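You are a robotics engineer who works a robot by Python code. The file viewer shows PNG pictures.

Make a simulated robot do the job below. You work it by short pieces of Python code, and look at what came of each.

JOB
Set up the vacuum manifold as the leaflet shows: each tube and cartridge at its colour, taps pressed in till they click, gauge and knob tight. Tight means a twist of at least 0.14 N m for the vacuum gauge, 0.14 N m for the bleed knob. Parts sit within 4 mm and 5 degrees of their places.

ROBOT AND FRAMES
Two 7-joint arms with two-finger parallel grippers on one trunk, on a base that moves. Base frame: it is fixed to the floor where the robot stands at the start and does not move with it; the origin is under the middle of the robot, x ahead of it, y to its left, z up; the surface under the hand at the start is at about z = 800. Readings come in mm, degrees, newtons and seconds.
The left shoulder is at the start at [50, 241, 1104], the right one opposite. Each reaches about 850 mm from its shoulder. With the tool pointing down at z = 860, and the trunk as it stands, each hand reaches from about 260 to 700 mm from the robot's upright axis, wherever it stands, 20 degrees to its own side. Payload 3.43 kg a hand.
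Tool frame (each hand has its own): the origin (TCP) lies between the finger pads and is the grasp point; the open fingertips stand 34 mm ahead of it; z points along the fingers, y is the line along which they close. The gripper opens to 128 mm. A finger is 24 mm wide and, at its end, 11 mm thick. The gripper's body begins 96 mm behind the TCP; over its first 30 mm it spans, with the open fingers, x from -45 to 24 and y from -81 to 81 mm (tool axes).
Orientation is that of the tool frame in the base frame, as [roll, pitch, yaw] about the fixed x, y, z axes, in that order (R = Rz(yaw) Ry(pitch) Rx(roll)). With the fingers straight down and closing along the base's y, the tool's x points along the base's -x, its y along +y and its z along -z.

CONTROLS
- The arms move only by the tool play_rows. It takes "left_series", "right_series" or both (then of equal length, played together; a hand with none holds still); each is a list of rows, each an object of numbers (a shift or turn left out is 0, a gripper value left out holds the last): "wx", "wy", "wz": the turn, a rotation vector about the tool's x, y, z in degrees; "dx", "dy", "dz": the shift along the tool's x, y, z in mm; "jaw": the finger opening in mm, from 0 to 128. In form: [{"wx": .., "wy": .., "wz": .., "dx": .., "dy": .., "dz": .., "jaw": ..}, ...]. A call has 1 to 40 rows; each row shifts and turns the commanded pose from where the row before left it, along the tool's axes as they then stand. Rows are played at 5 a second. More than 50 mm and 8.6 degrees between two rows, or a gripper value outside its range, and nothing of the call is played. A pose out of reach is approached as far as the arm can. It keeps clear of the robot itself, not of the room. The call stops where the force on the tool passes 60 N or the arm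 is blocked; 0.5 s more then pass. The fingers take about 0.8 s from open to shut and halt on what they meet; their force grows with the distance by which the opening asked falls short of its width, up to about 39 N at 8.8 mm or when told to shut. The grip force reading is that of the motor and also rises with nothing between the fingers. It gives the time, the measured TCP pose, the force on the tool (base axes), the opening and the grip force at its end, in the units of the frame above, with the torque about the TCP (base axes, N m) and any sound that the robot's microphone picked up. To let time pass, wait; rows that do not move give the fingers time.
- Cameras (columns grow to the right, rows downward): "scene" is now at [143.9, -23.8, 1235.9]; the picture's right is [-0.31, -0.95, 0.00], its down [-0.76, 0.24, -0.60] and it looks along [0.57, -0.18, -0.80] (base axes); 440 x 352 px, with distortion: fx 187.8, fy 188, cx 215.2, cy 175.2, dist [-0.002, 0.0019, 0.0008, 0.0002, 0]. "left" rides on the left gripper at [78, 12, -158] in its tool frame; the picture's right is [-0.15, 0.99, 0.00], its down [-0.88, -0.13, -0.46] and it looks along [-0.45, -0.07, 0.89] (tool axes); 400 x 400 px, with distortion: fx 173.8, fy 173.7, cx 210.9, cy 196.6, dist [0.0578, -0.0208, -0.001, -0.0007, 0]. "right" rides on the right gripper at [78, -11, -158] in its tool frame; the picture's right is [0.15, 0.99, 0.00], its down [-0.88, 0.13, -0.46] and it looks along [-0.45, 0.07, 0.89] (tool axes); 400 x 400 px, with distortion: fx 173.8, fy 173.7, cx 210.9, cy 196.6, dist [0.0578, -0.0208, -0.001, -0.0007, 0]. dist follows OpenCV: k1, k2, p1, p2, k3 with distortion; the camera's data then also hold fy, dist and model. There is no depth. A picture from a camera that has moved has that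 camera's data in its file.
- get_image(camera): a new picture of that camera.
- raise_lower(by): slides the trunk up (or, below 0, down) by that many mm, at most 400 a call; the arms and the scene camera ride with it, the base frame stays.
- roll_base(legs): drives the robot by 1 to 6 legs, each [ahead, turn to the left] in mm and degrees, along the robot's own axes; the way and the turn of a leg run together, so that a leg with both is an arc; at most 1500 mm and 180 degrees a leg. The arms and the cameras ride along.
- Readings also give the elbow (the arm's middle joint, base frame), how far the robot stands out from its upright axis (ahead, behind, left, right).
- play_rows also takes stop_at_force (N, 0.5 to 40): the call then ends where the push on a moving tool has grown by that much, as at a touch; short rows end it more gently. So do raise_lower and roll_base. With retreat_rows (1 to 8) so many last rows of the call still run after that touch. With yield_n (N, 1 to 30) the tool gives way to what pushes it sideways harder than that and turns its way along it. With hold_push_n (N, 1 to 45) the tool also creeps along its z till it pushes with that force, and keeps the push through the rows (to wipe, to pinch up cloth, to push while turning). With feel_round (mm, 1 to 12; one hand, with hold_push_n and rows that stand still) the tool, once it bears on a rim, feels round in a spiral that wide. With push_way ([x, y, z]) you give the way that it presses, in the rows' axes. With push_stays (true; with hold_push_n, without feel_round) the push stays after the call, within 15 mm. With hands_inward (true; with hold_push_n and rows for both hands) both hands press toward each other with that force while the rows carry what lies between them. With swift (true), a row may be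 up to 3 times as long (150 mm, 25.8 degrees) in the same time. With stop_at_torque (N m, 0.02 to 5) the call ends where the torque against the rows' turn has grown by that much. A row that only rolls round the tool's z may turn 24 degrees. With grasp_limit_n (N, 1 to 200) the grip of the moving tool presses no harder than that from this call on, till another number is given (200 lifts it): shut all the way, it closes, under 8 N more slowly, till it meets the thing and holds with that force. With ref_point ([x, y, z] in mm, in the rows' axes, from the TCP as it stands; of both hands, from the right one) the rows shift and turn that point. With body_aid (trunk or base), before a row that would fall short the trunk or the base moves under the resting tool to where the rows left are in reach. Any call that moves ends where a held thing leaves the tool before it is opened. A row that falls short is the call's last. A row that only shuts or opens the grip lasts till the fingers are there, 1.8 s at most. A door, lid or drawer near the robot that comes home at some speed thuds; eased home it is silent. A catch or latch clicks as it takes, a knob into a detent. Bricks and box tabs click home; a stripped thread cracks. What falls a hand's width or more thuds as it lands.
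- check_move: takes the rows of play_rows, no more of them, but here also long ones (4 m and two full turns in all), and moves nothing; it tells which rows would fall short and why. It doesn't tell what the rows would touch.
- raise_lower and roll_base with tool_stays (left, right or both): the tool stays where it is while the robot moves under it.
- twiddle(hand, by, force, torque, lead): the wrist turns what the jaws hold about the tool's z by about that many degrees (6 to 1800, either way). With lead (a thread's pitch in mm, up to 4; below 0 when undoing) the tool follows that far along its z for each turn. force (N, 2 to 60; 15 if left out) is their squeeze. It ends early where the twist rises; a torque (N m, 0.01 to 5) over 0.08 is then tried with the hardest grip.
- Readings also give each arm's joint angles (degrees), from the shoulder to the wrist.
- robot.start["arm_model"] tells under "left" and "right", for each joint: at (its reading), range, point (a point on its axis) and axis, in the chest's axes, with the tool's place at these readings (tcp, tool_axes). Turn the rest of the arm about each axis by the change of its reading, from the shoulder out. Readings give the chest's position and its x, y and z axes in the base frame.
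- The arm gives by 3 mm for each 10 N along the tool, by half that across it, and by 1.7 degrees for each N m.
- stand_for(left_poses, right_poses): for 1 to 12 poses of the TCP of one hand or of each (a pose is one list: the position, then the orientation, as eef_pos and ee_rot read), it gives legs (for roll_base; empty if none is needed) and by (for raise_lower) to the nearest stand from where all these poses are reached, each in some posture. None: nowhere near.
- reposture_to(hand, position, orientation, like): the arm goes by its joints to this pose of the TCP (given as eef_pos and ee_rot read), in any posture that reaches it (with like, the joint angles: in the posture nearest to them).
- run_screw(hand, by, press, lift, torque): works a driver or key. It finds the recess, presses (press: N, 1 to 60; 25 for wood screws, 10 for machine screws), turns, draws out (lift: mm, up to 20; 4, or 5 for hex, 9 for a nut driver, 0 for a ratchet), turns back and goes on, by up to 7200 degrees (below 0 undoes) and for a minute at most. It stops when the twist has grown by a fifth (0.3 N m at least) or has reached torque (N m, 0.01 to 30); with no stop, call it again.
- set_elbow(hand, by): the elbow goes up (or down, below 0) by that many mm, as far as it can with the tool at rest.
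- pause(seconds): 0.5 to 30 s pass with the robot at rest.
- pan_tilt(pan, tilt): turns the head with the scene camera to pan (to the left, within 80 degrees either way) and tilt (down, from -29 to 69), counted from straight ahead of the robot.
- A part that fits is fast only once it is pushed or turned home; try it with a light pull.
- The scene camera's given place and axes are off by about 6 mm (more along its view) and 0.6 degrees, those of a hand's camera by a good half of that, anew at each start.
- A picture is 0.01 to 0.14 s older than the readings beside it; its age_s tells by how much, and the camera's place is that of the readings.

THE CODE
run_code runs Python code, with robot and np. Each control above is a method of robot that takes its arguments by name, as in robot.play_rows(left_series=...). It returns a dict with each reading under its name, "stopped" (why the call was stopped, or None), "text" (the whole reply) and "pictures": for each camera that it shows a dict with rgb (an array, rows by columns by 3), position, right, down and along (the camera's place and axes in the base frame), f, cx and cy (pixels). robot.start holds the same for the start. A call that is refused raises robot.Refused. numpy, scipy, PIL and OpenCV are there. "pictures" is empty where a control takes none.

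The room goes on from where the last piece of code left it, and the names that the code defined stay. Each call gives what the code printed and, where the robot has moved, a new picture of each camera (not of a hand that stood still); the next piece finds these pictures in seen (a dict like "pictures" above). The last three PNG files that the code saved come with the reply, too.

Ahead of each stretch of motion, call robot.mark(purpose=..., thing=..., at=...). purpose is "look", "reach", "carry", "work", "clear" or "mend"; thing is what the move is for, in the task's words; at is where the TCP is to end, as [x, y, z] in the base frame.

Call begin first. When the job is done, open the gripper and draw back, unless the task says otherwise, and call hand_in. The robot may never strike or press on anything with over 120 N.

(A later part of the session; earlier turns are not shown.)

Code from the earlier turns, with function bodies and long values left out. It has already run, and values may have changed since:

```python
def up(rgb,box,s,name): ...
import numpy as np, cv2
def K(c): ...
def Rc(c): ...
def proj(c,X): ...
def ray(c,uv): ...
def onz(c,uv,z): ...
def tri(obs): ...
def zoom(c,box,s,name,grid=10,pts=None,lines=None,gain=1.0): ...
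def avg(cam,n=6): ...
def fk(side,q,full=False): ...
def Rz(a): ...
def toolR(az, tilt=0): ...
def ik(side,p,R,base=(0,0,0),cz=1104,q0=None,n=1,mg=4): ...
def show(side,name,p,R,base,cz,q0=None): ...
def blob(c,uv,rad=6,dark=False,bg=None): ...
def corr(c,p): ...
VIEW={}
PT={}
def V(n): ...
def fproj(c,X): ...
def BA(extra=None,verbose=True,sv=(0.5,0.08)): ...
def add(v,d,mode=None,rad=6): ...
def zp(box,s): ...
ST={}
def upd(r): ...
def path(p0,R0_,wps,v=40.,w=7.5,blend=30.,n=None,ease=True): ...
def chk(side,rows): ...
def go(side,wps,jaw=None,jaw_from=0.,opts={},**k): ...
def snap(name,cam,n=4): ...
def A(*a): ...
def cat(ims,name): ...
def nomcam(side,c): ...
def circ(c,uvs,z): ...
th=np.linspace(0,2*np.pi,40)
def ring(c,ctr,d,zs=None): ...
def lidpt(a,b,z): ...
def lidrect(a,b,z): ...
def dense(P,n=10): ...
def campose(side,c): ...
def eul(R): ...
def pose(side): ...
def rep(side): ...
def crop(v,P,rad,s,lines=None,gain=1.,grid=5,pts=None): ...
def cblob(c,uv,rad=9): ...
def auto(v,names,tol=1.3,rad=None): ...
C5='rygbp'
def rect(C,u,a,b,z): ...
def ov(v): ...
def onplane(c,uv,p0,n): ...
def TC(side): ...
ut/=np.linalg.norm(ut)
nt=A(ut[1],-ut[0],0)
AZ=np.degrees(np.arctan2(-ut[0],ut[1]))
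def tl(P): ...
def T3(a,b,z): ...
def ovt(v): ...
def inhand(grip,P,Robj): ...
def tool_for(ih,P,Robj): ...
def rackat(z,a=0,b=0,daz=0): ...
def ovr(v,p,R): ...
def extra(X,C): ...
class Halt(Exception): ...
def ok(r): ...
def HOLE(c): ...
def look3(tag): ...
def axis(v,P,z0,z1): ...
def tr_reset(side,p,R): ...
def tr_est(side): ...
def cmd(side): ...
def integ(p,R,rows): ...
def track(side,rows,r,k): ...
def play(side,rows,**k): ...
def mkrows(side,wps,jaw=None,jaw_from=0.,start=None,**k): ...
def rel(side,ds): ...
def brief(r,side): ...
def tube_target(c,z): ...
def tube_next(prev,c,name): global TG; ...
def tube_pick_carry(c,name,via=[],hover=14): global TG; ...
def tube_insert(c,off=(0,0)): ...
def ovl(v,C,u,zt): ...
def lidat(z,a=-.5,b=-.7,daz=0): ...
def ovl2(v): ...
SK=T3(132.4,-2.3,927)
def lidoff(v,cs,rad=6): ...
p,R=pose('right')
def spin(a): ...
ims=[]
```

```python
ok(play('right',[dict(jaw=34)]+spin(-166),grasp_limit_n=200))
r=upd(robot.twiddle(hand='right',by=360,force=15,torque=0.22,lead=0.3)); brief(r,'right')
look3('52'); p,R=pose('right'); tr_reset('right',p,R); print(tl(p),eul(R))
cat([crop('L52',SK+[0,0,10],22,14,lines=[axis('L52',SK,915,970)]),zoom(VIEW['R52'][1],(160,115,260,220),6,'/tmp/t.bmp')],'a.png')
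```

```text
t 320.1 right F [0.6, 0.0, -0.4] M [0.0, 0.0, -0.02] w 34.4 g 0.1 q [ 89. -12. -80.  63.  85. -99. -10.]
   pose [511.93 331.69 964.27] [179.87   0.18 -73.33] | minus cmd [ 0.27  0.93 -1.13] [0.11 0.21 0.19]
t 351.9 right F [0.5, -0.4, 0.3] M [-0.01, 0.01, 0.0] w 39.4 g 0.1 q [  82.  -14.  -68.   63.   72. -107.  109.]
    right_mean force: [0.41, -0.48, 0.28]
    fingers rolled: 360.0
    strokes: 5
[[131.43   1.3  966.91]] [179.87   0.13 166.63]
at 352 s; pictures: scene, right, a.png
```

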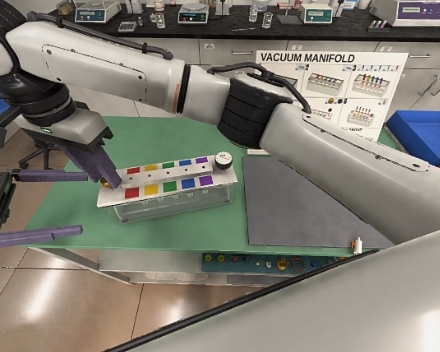

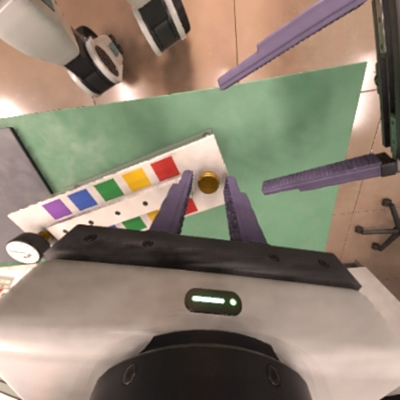

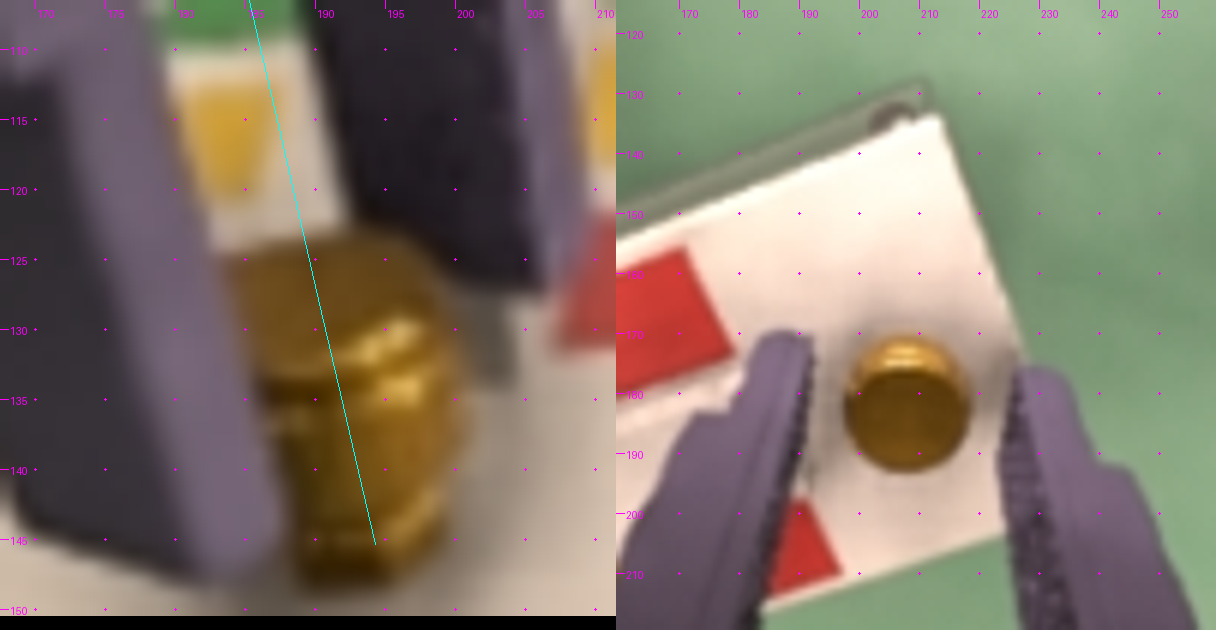

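```python
print(r['text'][-400:])
p,R=cmd('right'); c0=T3(131.6,0.2,0)
ok(play('right',spin(-144)))
p,R=cmd('right'); print(tl(p),eul(R)); snap('R53','right')
ki=onplane(TC('right'),blob(VIEW['R53'][1],(208,183),16,dark=True),(0,0,25.5),(0,0,1)) if False else None
ok(play('right',[dict(dz=3,jaw=34),dict(dz=4),dict(dz=3)],stop_at_force=6)); look3('54')
cat([crop('L54',SK+[0,0,10],22,14,lines=[axis('L54',SK,915,970)]),zoom(VIEW['R54'][1],(180,155,240,215),10,'/tmp/t.bmp',grid=5,lines=[proj(TC('right'),np.c_[13*np.cos(th),13*np.sin(th),np.full(40,15.5)])])],'a.png')
```

```text
82.2, -14.2, -68.5, 63.2, 71.8, -106.9, 108.6]
right_elbow: [518.6, 41.5, 1122.1]
trunk travel left (down, up): [-326.0, 75.0]
robot x, y, heading: [147.8, 50.4, 22.0]
stands out: [513.0, 280.0, 586.0, 303.0]
chest position: [146.4, 49.0, 1153.6]
chest axes: [[0.9266, 0.376, 0.0], [-0.376, 0.9266, 0.0], [0.0, 0.0, 1.0]]
head pan, tilt: [-17.8, 53.0]
stops so far: 1
fingers rolled: 360.0
strokes: 5
t 354.0 right F [-0.3, -0.6, 0.2] M [0.0, -0.04, -0.02] w 39.4 g 0.0 q [ 90. -12. -80.  64.  86. -98. -34.]
   pose [513.14 330.83 966.47] [-179.77    0.08  -49.4 ] | minus cmd [-0.22 -0.24 -0.22] [ 0.06  0.02 -0.01]
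[[131.26   1.03 966.69]] [-179.79    0.03  -49.39]
t 354.9 right F [0.1, 0.3, -0.5] M [0.02, 0.03, 0.04] w 34.5 g 0.0 q [ 89. -12. -81.  64.  85. -98. -34.]
   pose [512.79 331.86 956.53] [-179.76    0.06  -49.28] | minus cmd [-0.4   0.51 -0.1 ] [ 0.03 -0.    0.07]
at 355 s; pictures: scene, right, a.png
```

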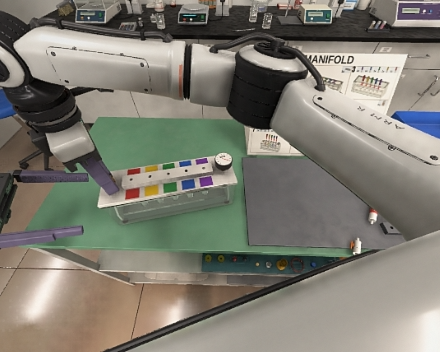

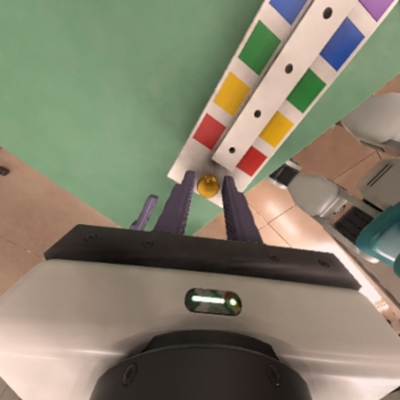

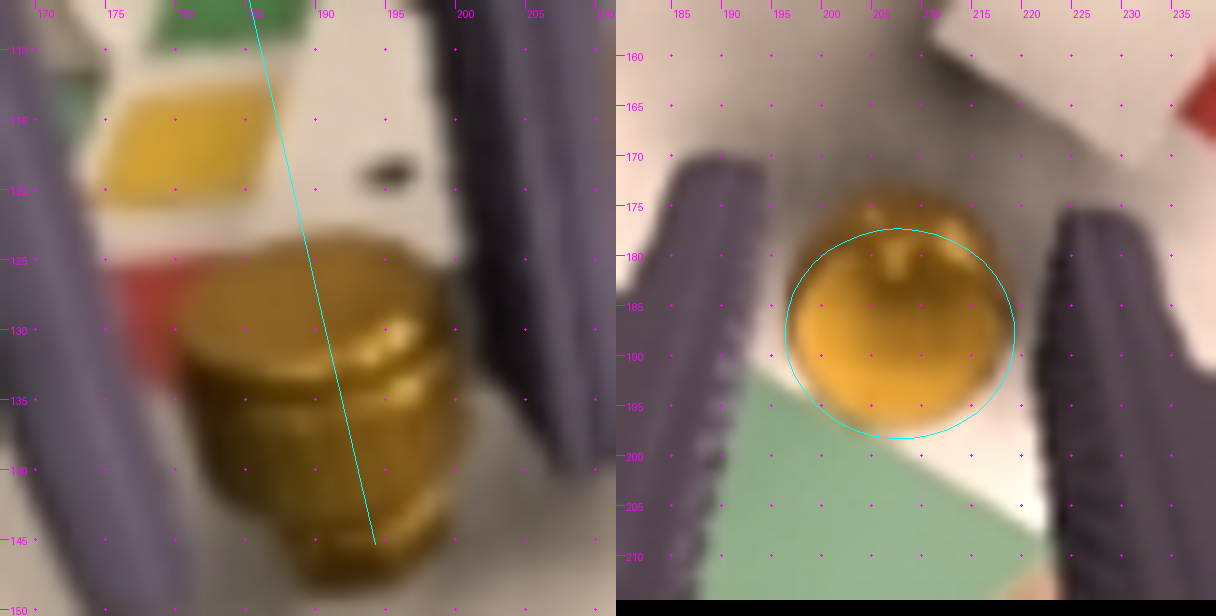

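```python
ok(play('right',[dict(jaw=0)],grasp_limit_n=200))
r=play('right',[dict(wz=1.5)]*10,stop_at_torque=0.2)
if not r['stopped']:
    r=play('right',[dict(wz=2)]*15,stop_at_torque=0.2)
look3('55'); cat([crop('L55',SK+[0,0,10],22,14,lines=[axis('L55',SK,915,970)]),zoom(VIEW['R55'][1],(180,155,240,215),10,'/tmp/t.bmp',grid=5)],'a.png')
```

```text
t 355.7 right F [0.1, 0.4, -0.4] M [0.01, 0.02, 0.02] w 24.8 g 38.8 q [ 89. -12. -81.  64.  85. -98. -34.]
    right_mean force: [-0.22, 0.57, 0.05]
   pose [512.79 331.9  956.44] [-179.75    0.07  -49.27] | minus cmd [-0.3   0.41 -0.14] [ 0.03 -0.    0.06]
t 356.6 right F [-1.1, 0.6, 0.7] M [-0.02, -0.02, -0.12] w 24.8 g 39.3 q [ 89. -12. -81.  64.  85. -98. -32.]
    stopped in row 3 (right hand): the torque grew by the amount asked; the commanded pose is now the measured one
   pose [512.25 330.63 955.39] [-179.8     0.09  -50.91] | minus cmd [0. 0. 0.] [0. 0. 0.]
at 357 s; pictures: scene, right, a.png
```

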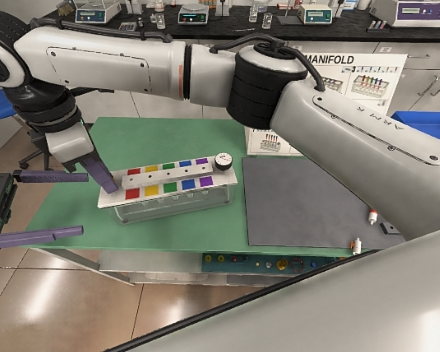

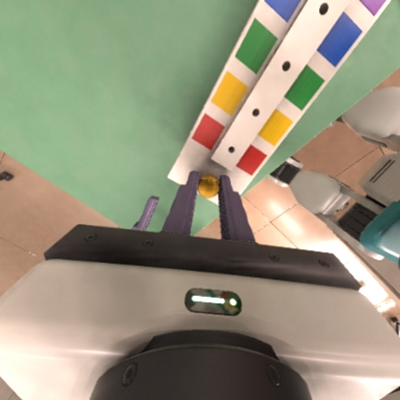

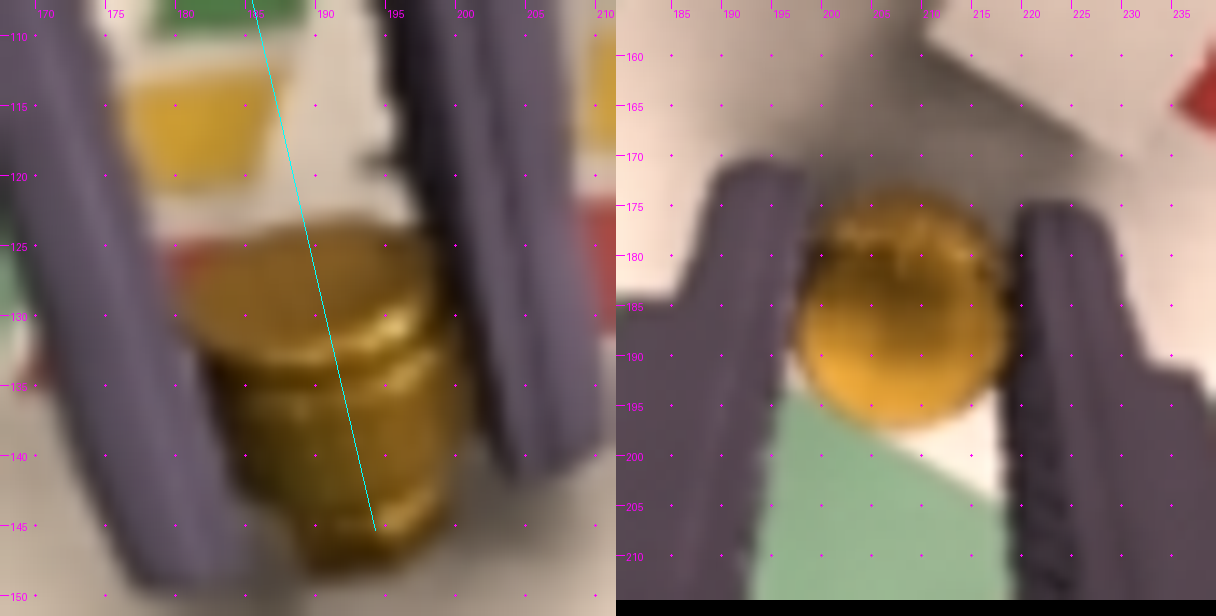

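```python
for i in range(7):
    r=upd(robot.play_rows(right_series=[dict(wz=1.0)])); print(i,r['right_moment'],r['right_force'],r['right_ee_rot'],r['right_width'],r['stopped'],[l for l in r['text'].split('\n') if 'sound' in l or 'click' in l or 'crack' in l])
    if abs(r['right_moment'][2])>=0.22: break
```

```text
0 [0.0, 0.0, 0.14] [-0.8, 0.1, 0.6] [-179.9, 0.1, -50.9] 24.8 None []
1 [-0.02, 0.03, 0.29] [0.6, -0.4, 0.4] [-179.8, 0.1, -51.9] 24.8 None []
at 357 s; pictures: scene
```

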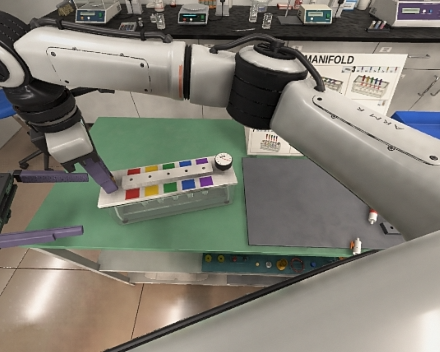

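```python
robot.mark(purpose='clear',thing='bleed knob',at=[512,331,1010])
ok(play('right',[dict(jaw=36)])); p,R=pose('right'); tr_reset('right',p,R)
T1=PT['t1']; Rs=toolR(2.9)
robot.mark(purpose='reach',thing='tap',at=[507,-400,861])
rows=mkrows('right',[(p+[0,0,60],R),((570,-60,1010),toolR(60)),(A(T1[0],T1[1],960),Rs),(A(T1[0],T1[1],893),Rs)],jaw=27,jaw_from=.2,blend=45)
t=chk('right',rows); print(len(rows),t)
if 'every row' in t:
    ok(play('right',rows)); look3('56')
    zoom(VIEW['R56'][1],(60,100,330,245),5,'a.png',pts=proj(V('R56'),[PT[k] for k in('t1','t2','t4','th0','th3','ch1','ch2','ch3','ch4')]))
    zoom(VIEW['S56'][1],(85,130,250,225),8,'b.png',pts=proj(V('S56'),[PT['P_'+c] for c in C5])); zoom(VIEW['L56'][1],(150,50,240,175),9,'c.png',pts=proj(V('L56'),[PT['P_'+c] for c in C5]),lines=[proj(V('L56'),rect(T3(-.5,-.7,0),ut,155,45,902))])
```

```text
t 358.2 right F [0.3, -0.2, 0.5] M [0.02, 0.01, -0.03] w 35.6 g 0.0 q [ 89. -12. -81.  64.  84. -98. -30.]
    right_mean force: [-0.11, -0.12, -0.2]
   pose [513.19 330.87 955.03] [-179.75    0.05  -52.45] | minus cmd [ 0.47  0.12 -0.18] [ 0.   -0.03 -0.77]
24 every row is in reach
t 363.4 right F [0.0, 0.5, -0.5] M [-0.02, -0.01, 0.02] w 26.8 g 0.0 q [ 89. 128. -95. 122.  87. -85.  12.]
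   pose [ 509.15 -399.95  892.71] [ 179.99   -0.07 -177.17] | minus cmd [ 0.27 -0.04 -0.03] [-0.01  0.05 -0.19]
at 363 s; pictures: scene, right, a.png, b.png, c.png
```

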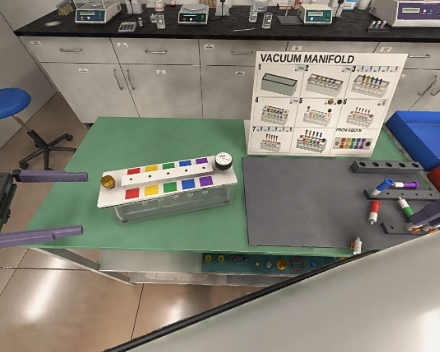

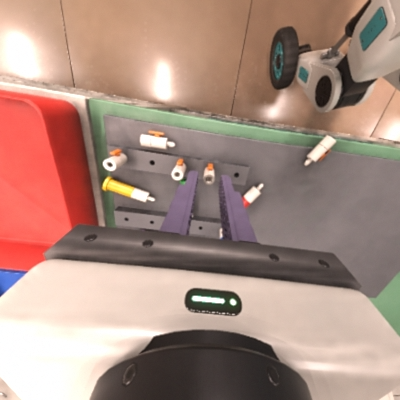

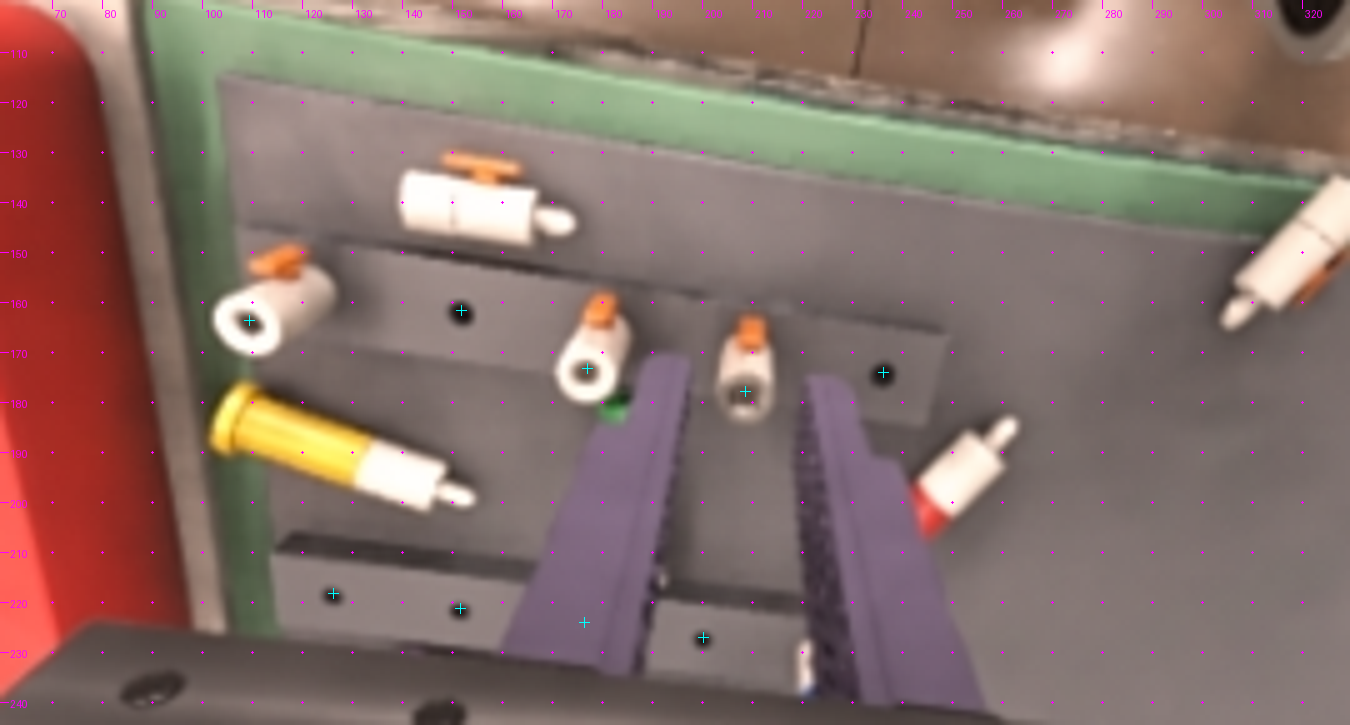

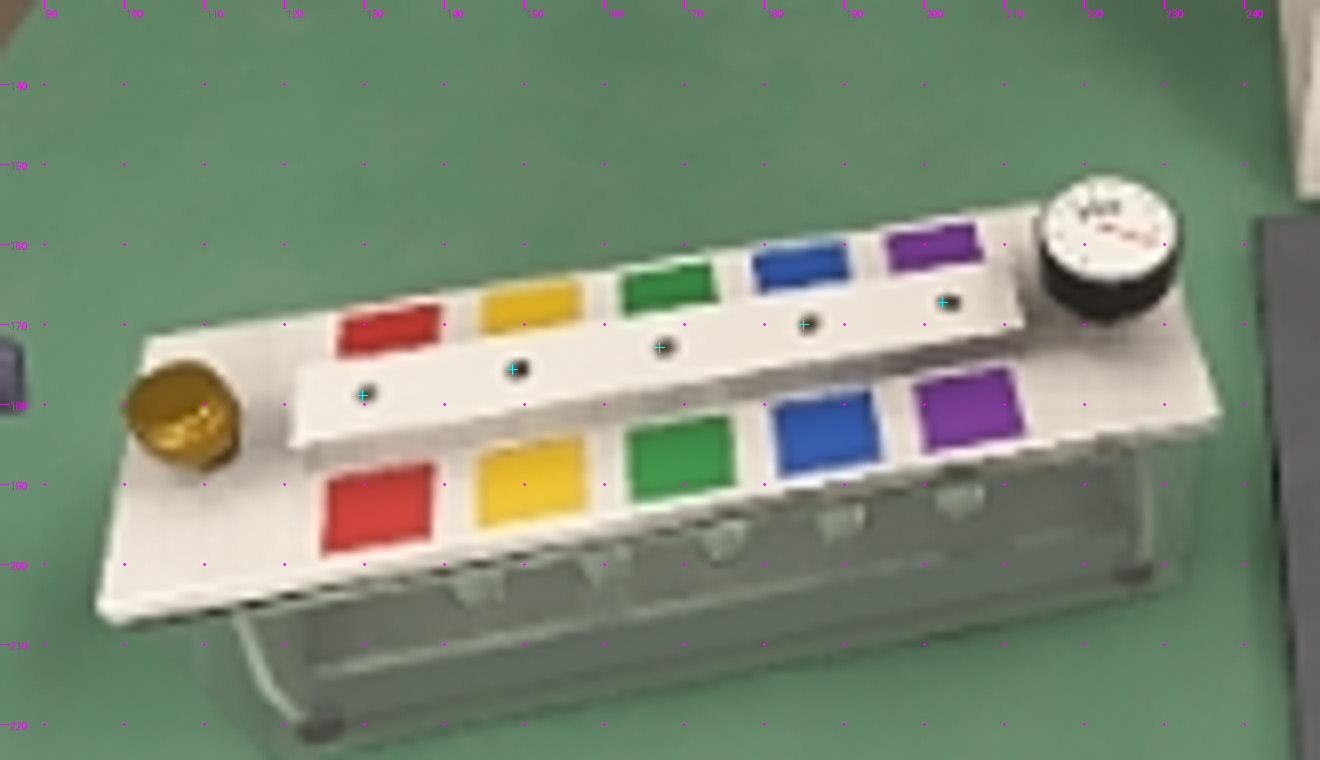

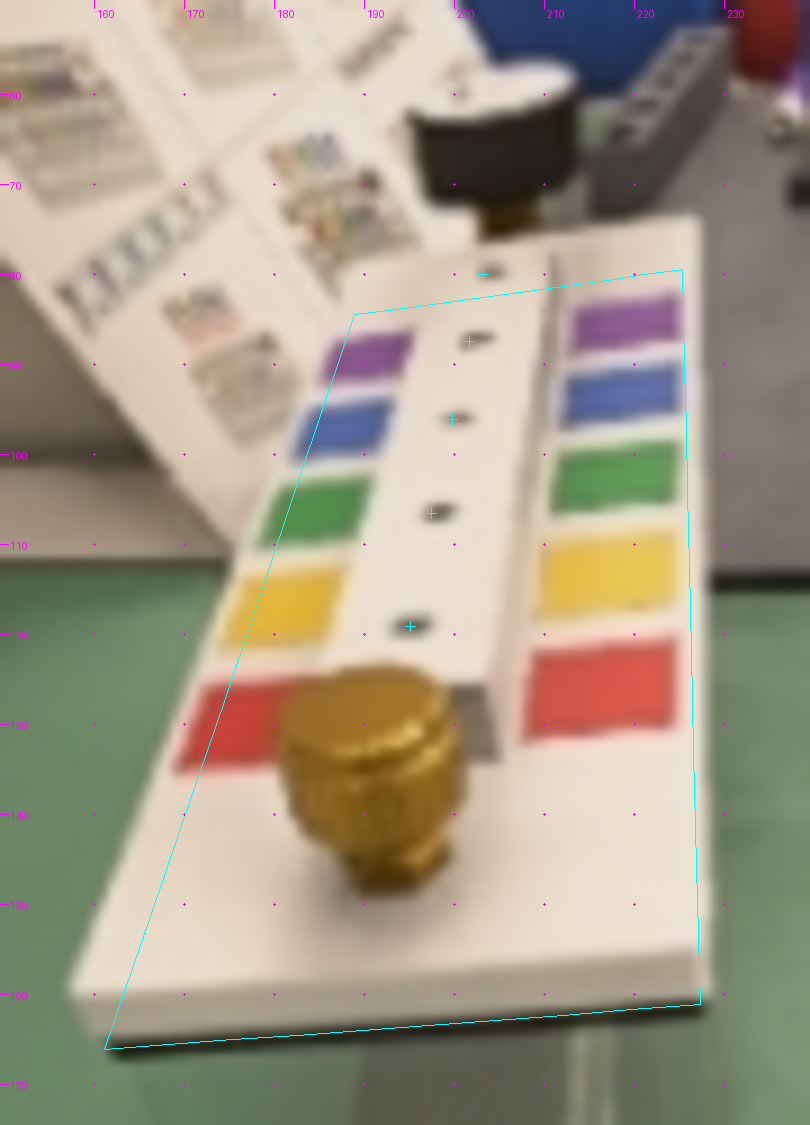

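```python
z=zp((60,100),5); c=V('R56')
P=onz(c,[z(402,199),z(455,207),z(534,217),z(576,223)],814.5); print('tap B top,line,shoulder,tip',P,np.linalg.norm(P-P[0],axis=1))
print('dia',np.linalg.norm(np.diff(onz(c,[z(430,173),z(424,232)],814.5),axis=0)),'tip dia',np.linalg.norm(np.diff(onz(c,[z(558,207),z(554,235)],814.5),axis=0)))
for zz in (810,814): print('handle',onz(c,[z(442,158),z(522,170)],zz))
cat([crop('R56',PT[k],16,14) for k in('t4','t2','t1')],'a.png')
def hmodel(P,az,r0=11.5,r1=14.5,w=2.7,z0=-30,z1=-11):
    e=A(-np.cos(np.radians(az)),-np.sin(np.radians(az)),0); f=A(-e[1],e[0],0)
    return [A(*[P+e*r+f*s*w+[0,0,zz] for r,s,zz in L]) for L in ([(r0,1,z1),(r1,1,z1),(r1,-1,z1),(r0,-1,z1),(r0,1,z1)],[(r1,1,z1),(r1,1,z0),(r1,-1,z0),(r1,-1,z1)])]
cat([crop('R56',PT[k]-[0,0,10],16,14,lines=[proj(c,L) for L in hmodel(PT[k],2.9)]+[ring(c,PT[k],15)]) for k in('t4','t2','t1')],'a.png')
cat([crop('R7',PT[k]-[0,0,10],12,18,lines=[proj(V('R7'),L) for L in hmodel(PT[k],2.9)]+[ring(V('R7'),PT[k],15)]) for k in('t4','t2','t1')],'b.png')
cat([crop('L10',PT[k]-[0,0,10],14,16,lines=[proj(V('L10'),L) for L in hmodel(PT[k],2.9)]+[ring(V('L10'),PT[k],15)]) for k in('t4','t2','t1')],'c.png')
```

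```text
tap B top,line,shoulder,tip [[ 485.41 -496.74  814.5 ]
 [ 484.56 -483.14  814.5 ]
 [ 482.8  -462.56  814.5 ]
 [ 482.05 -451.45  814.5 ]] [ 0.   13.62 34.27 45.41]
dia 15.542998296034542 tip dia 7.491766072559906
handle [[ 473.77 -488.17  810.  ]
 [ 472.38 -467.5   810.  ]]
handle [[ 473.05 -486.96  814.  ]
 [ 471.68 -466.62  814.  ]]
at 363 s; pictures: a.png, b.png, c.png
```

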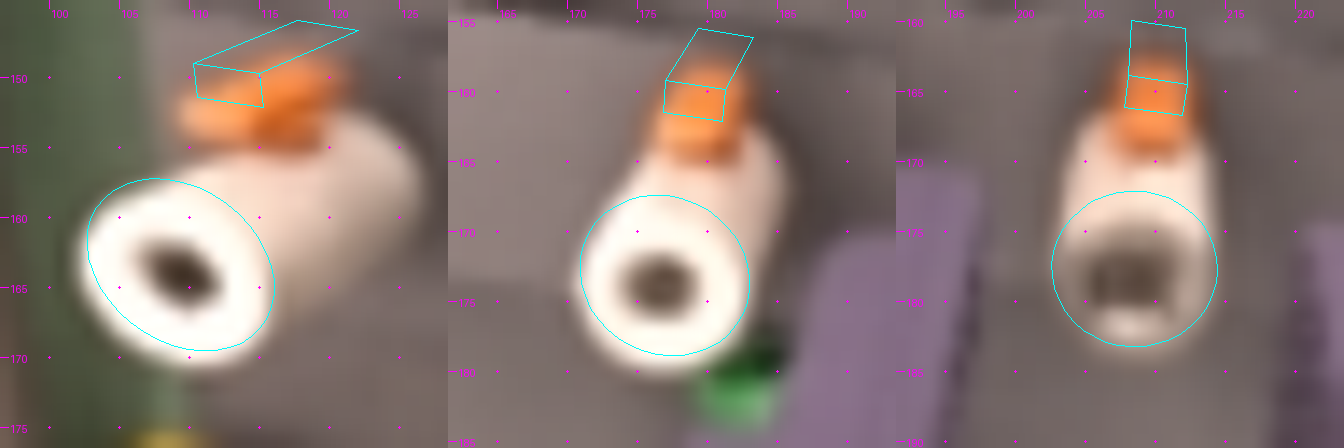

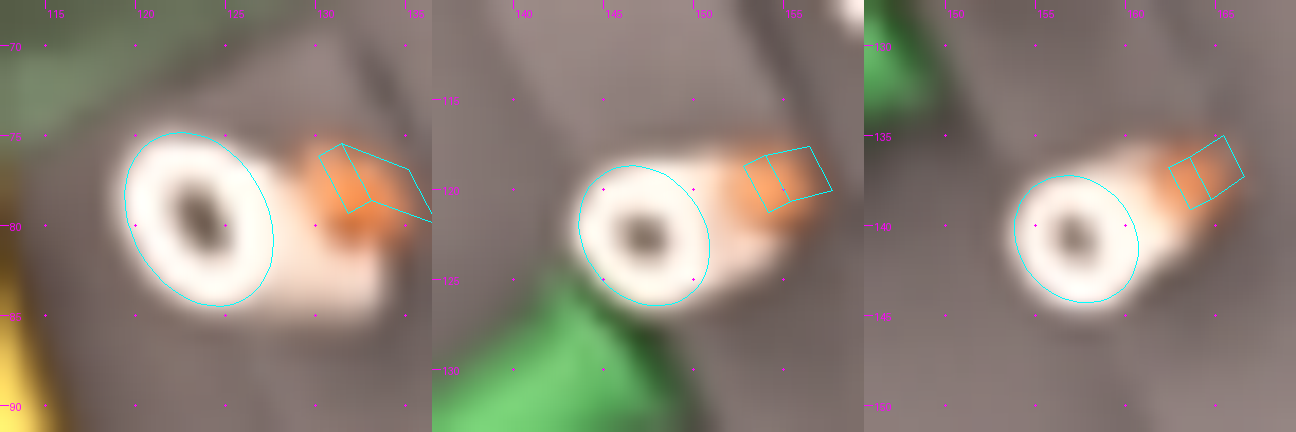

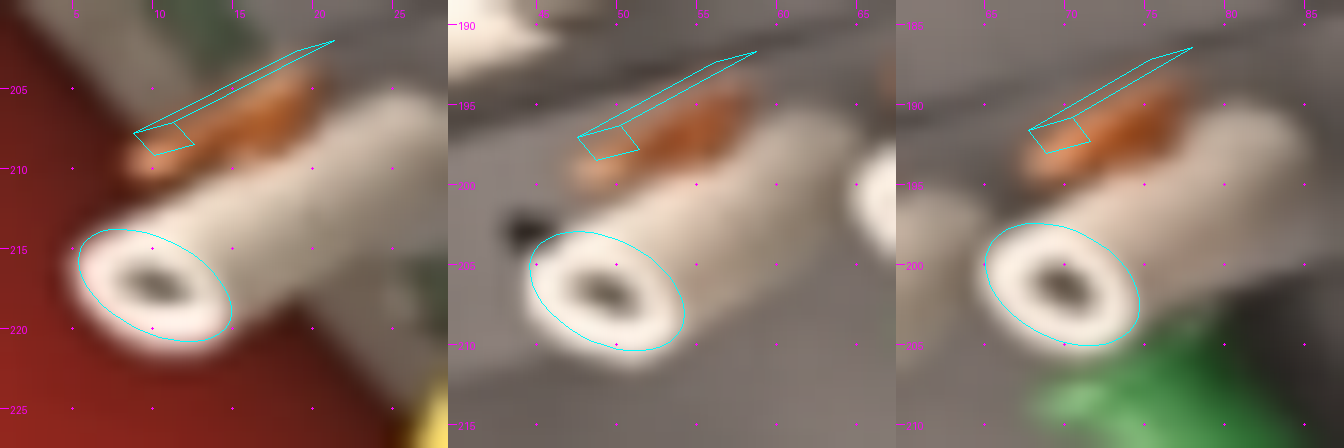

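```python
def port(c): return PT['P_'+c]
zs=zp((85,130),8); zl=zp((150,50),9)
for c in C5:
    a=blob(VIEW['S56'][1],proj(V('S56'),PT['P_'+c])[0]+[.5,0],4,dark=True); b=blob(VIEW['L56'][1],proj(V('L56'),PT['P_'+c])[0]+[.5,0],4,dark=True)
    print(c,tl(tri([(V('S56'),a),(V('L56'),b)])[0]),end=' ')
    if c in 'rygb': print(tl(onz(V('R55'),blob(VIEW['R55'][1],proj(V('R55'),PT['P_'+c])[0],7,dark=True),927.4)))
print()
for i,c in enumerate(C5): PT['P_'+c]=T3(-0.3+41.72*(2-i),-0.6-0.3*i,927.4)
Rq=toolR(AZ+0.3)
def tap_pick_carry(k,c,via=[]):
    global TG
    P=PT[k]+[.3,0,0]; g=A(P[0],P[1],862)
    robot.mark(purpose='reach',thing='tap',at=g.round().tolist())
    ok(play('right',mkrows('right',via+[(g,Rs)],jaw=27,blend=40,v=40 if via else 16))); pm,Rm=pose('right')
    if np.linalg.norm((pm-g)[:2])>3.5: raise Halt('off')
    ok(play('right',[dict(jaw=0)],grasp_limit_n=200)); TG=pose('right'); snap('Rg','right')
    if not 12<ST['right_width']<17: raise Halt('width')
    H=port(c); robot.mark(purpose='carry',thing='tap',at=[round(H[0]),round(H[1]),972])
    p,R=cmd('right')
    ok(play('right',[dict(dz=-3),dict(dz=-6),dict(dz=-9)],stop_at_force=12))
    rows=mkrows('right',[((545,-330,960),R),((585,-30,1030),Rq),(A(H[0],H[1],1030),Rq),(A(H[0],H[1],990),Rq)],v=30,blend=30)
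    ok(play('right',rows)); tap_view(c)
def tap_view(c):
    look3('h'); H=port(c); p,R=pose('right')
    cat([crop('Rh',H+[0,0,20],26,11,lines=[axis('Rh',H,927.4,985),ring(V('Rh'),H,6.5)],pts=proj(V('Rh'),[port(x) for x in C5])),crop('Lh',H+[0,0,22],26,11,lines=[axis('Lh',H,927.4,985)]),crop('Sh',H+[0,0,20],20,14,lines=[axis('Sh',H,927.4,985)])],'a.png')
    zoom(VIEW['Rh'][1],(90,140,330,215),6,'b.png',pts=proj(V('Rh'),[port(x) for x in C5]))
tap_pick_carry('t1','r')
```

```text
r [[ 82.29  -0.8  927.04]] [[ 83.31  -0.48 927.4 ]]
y [[ 39.79  -1.3  927.16]] [[ 41.82  -0.9  927.4 ]]
g [[ -1.51  -1.73 927.35]] [[  0.11  -1.35 927.4 ]]
b [[-43.52  -2.03 927.45]] [[-41.66  -1.65 927.4 ]]
p [[-85.56  -2.5  927.28]] 
t 364.5 right F [0.0, -0.4, 0.0] M [-0.01, -0.02, 0.0] w 26.8 g 0.1 q [  88.  128. -101.  121.   84.  -79.   13.]
   pose [ 506.35 -399.2   862.18] [-179.85   -0.14 -177.1 ] | minus cmd [-0.54  0.46  0.06] [-0.14  0.08  0.03]
t 365.0 right F [-1.4, 0.5, 0.5] M [0.01, 0.0, -0.04] w 13.1 g 38.8 q [  88.  128. -101.  121.   84.  -79.   13.]
    right_mean force: [-0.01, -0.38, 0.09]
   pose [ 507.17 -399.    863.29] [-179.87   -0.14 -177.14] | minus cmd [0.21 0.51 0.79] [-0.1   0.06 -0.02]
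t 366.3 right F [-0.2, -0.3, 0.0] M [0.02, -0.02, 0.01] w 13.1 g 39.3 q [ 89. 128. -97. 122.  86. -83.  13.]
   pose [ 507.41 -398.85  880.5 ] [-179.87   -0.12 -177.18] | minus cmd [ 0.33  0.51 -0.01] [-0.09  0.04 -0.06]
t 372.4 right F [-0.3, -0.6, -0.2] M [-0.03, 0.03, -0.02] w 12.8 g 38.9 q [ 97.  -2. -86.  76.  96. -96.  84.]
   pose [523.69 282.04 989.82] [ 179.93    0.15 -163.53] | minus cmd [-1.17 -2.01 -0.25] [ 0.1  -0.08 -0.35]
at 372 s; pictures: scene, right, a.png, b.png
```

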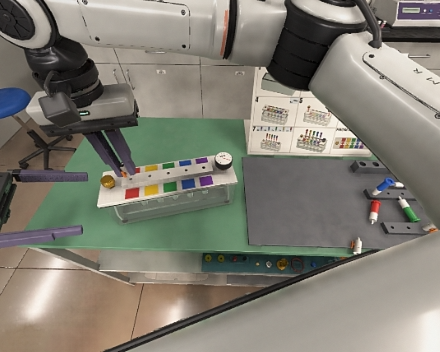

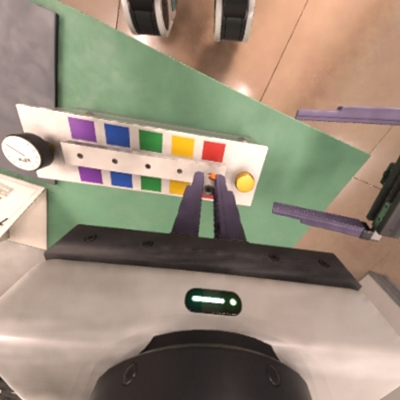

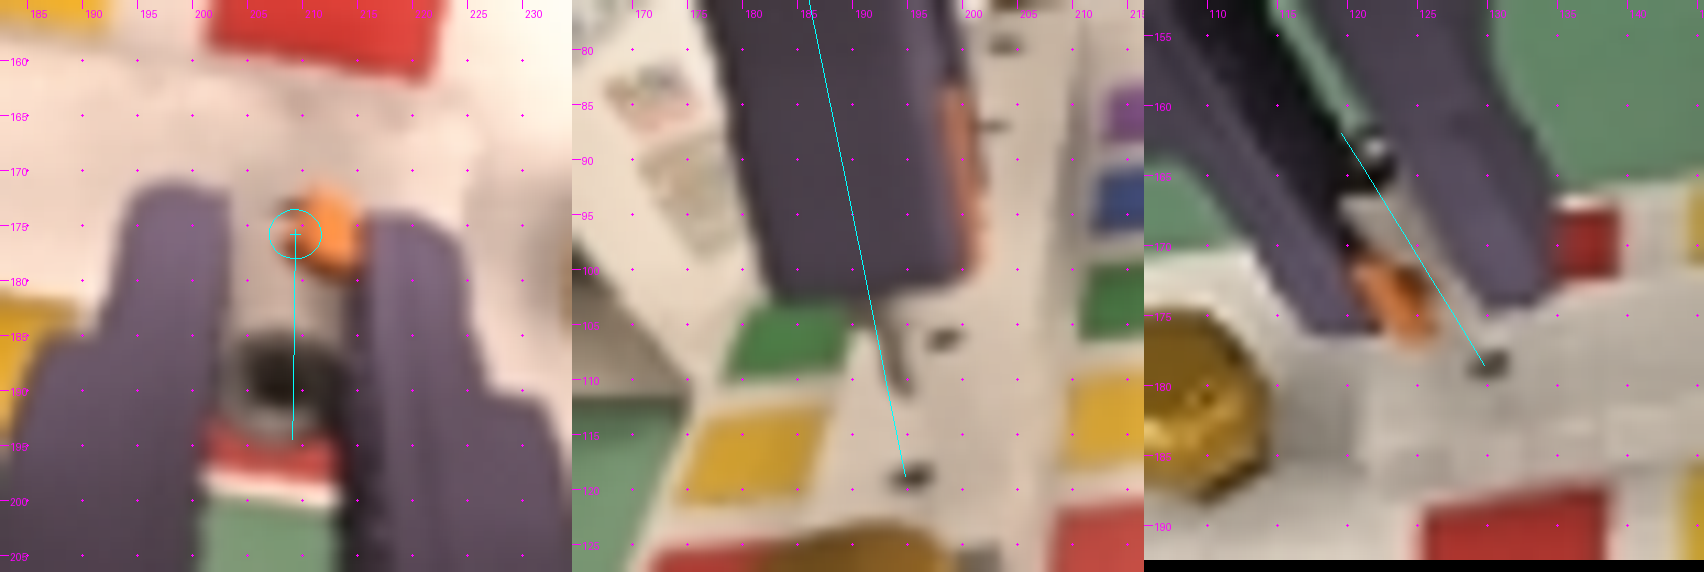

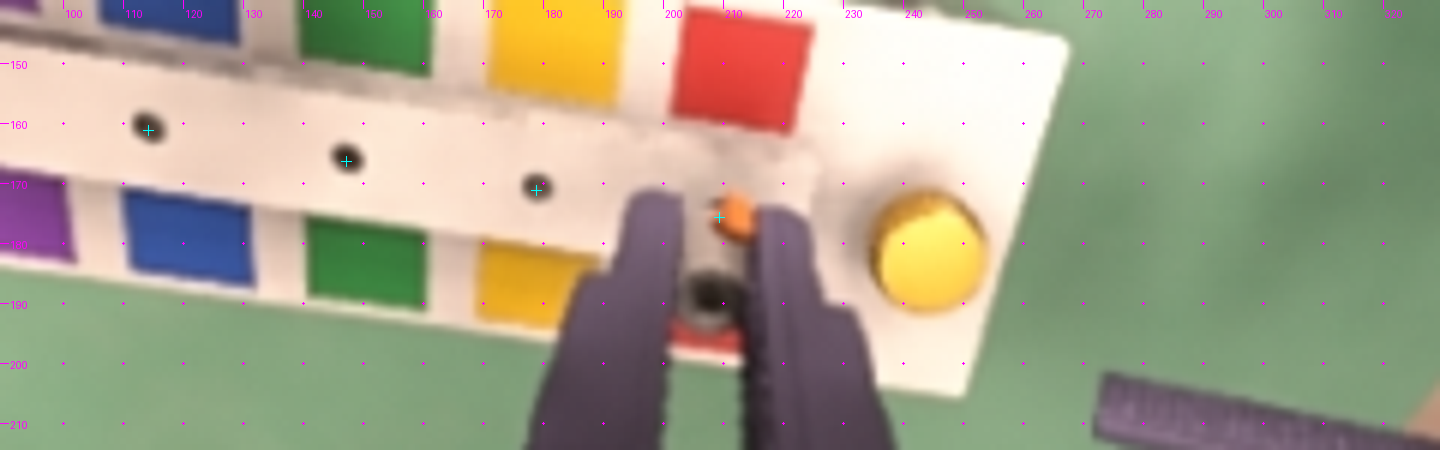

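```python
tc=TC('right')
def hm(az,x=0,y=0,zt=12.5):
    e=A(np.cos(np.radians(az)),np.sin(np.radians(az)),0); f=A(-e[1],e[0],0); P=A(x,y,zt)
    Ls=[A(*[P+e*r+f*s*2.9+[0,0,zz] for r,s,zz in L]) for L in ([(9.3,1,9.5),(12.3,1,9.5),(12.3,-1,9.5),(9.3,-1,9.5),(9.3,1,9.5)],[(12.3,1,9.5),(12.3,1,29),(12.3,-1,29),(12.3,-1,9.5)])]
    return [proj(tc,L) for L in Ls]+[proj(tc,np.c_[x+7*np.cos(th),y+7*np.sin(th),np.full(40,zt)])]
cat([zoom(VIEW['Rg'][1],(192,163,226,200),18,'/tmp/t.bmp',grid=5,lines=hm(0)),zoom(VIEW['Rh'][1],(192,163,226,200),18,'/tmp/t.bmp',grid=5,lines=hm(22,0,0))],'a.png')
H=port('r'); cat([crop('Lh',H+[0,0,12],14,24,gain=1.2),crop('Sh',H+[0,0,15],12,28)],'b.png')
```

```text
at 372 s; pictures: a.png, b.png
```

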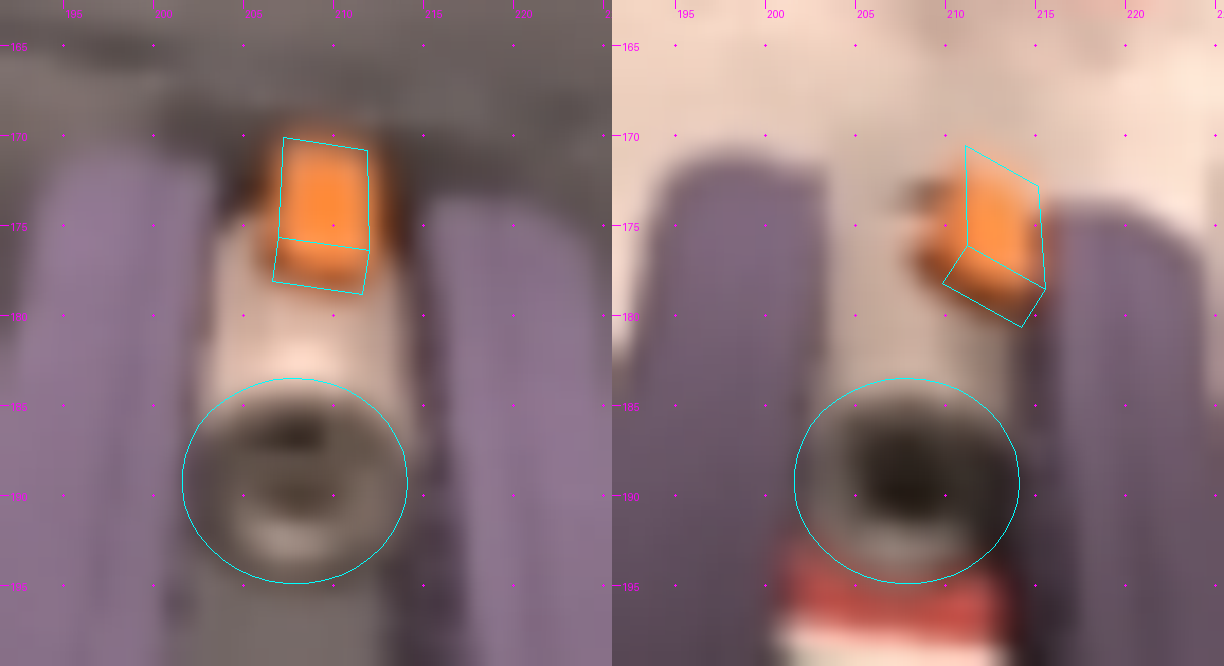

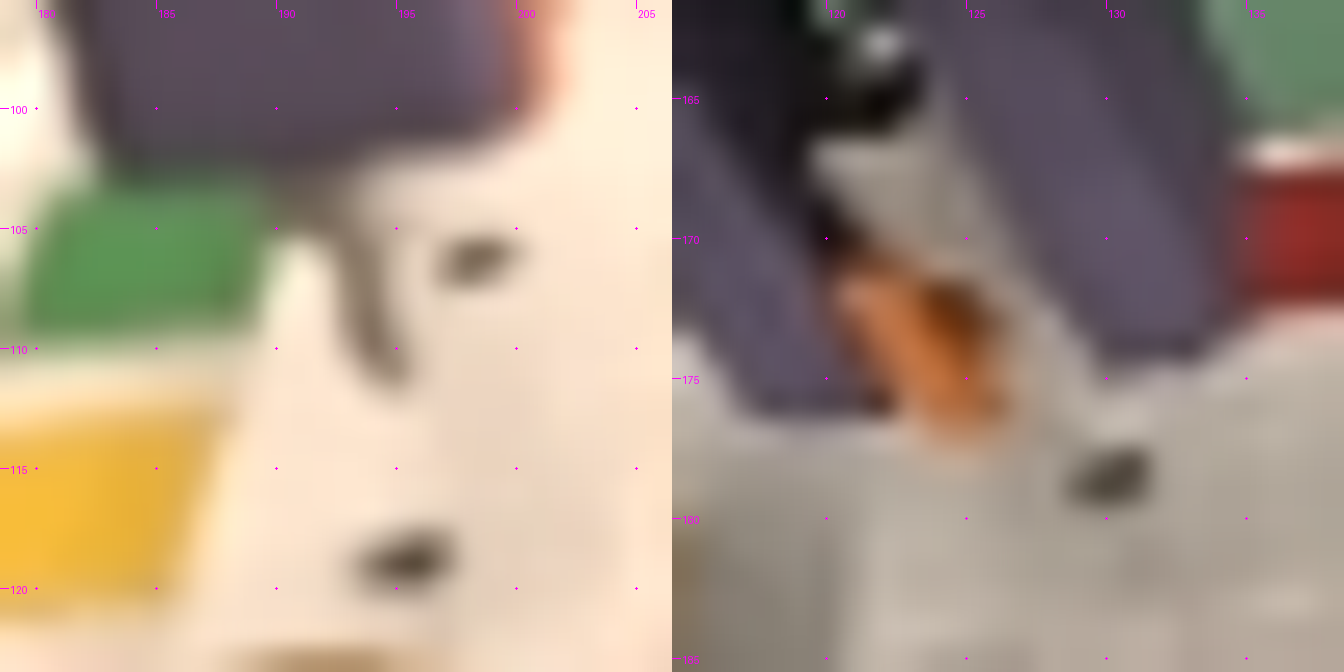

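```python
tap_view('r')
c=VIEW['Rh'][1]
u,w=proj(tc,A(0,0,25))[0]; u=int(u);w=int(w)
ims=[zoom(c,(u-26,w-26,u+26,w+26),11,'/tmp/t.bmp',grid=0,lines=hm(a)) for a in (12,19,26)]
cat(ims,'c.png')
print(pose('right')[0],eul(pose('right')[1]),cmd('right')[0],eul(cmd('right')[1]),port('r'))
```

```text
[523.69 282.04 989.82] [ 179.93    0.15 -163.53] [524.86 284.05 990.07] [-180.      0.04 -163.18] [525.46 284.46 927.4 ]
at 372 s; pictures: a.png, b.png, c.png
```

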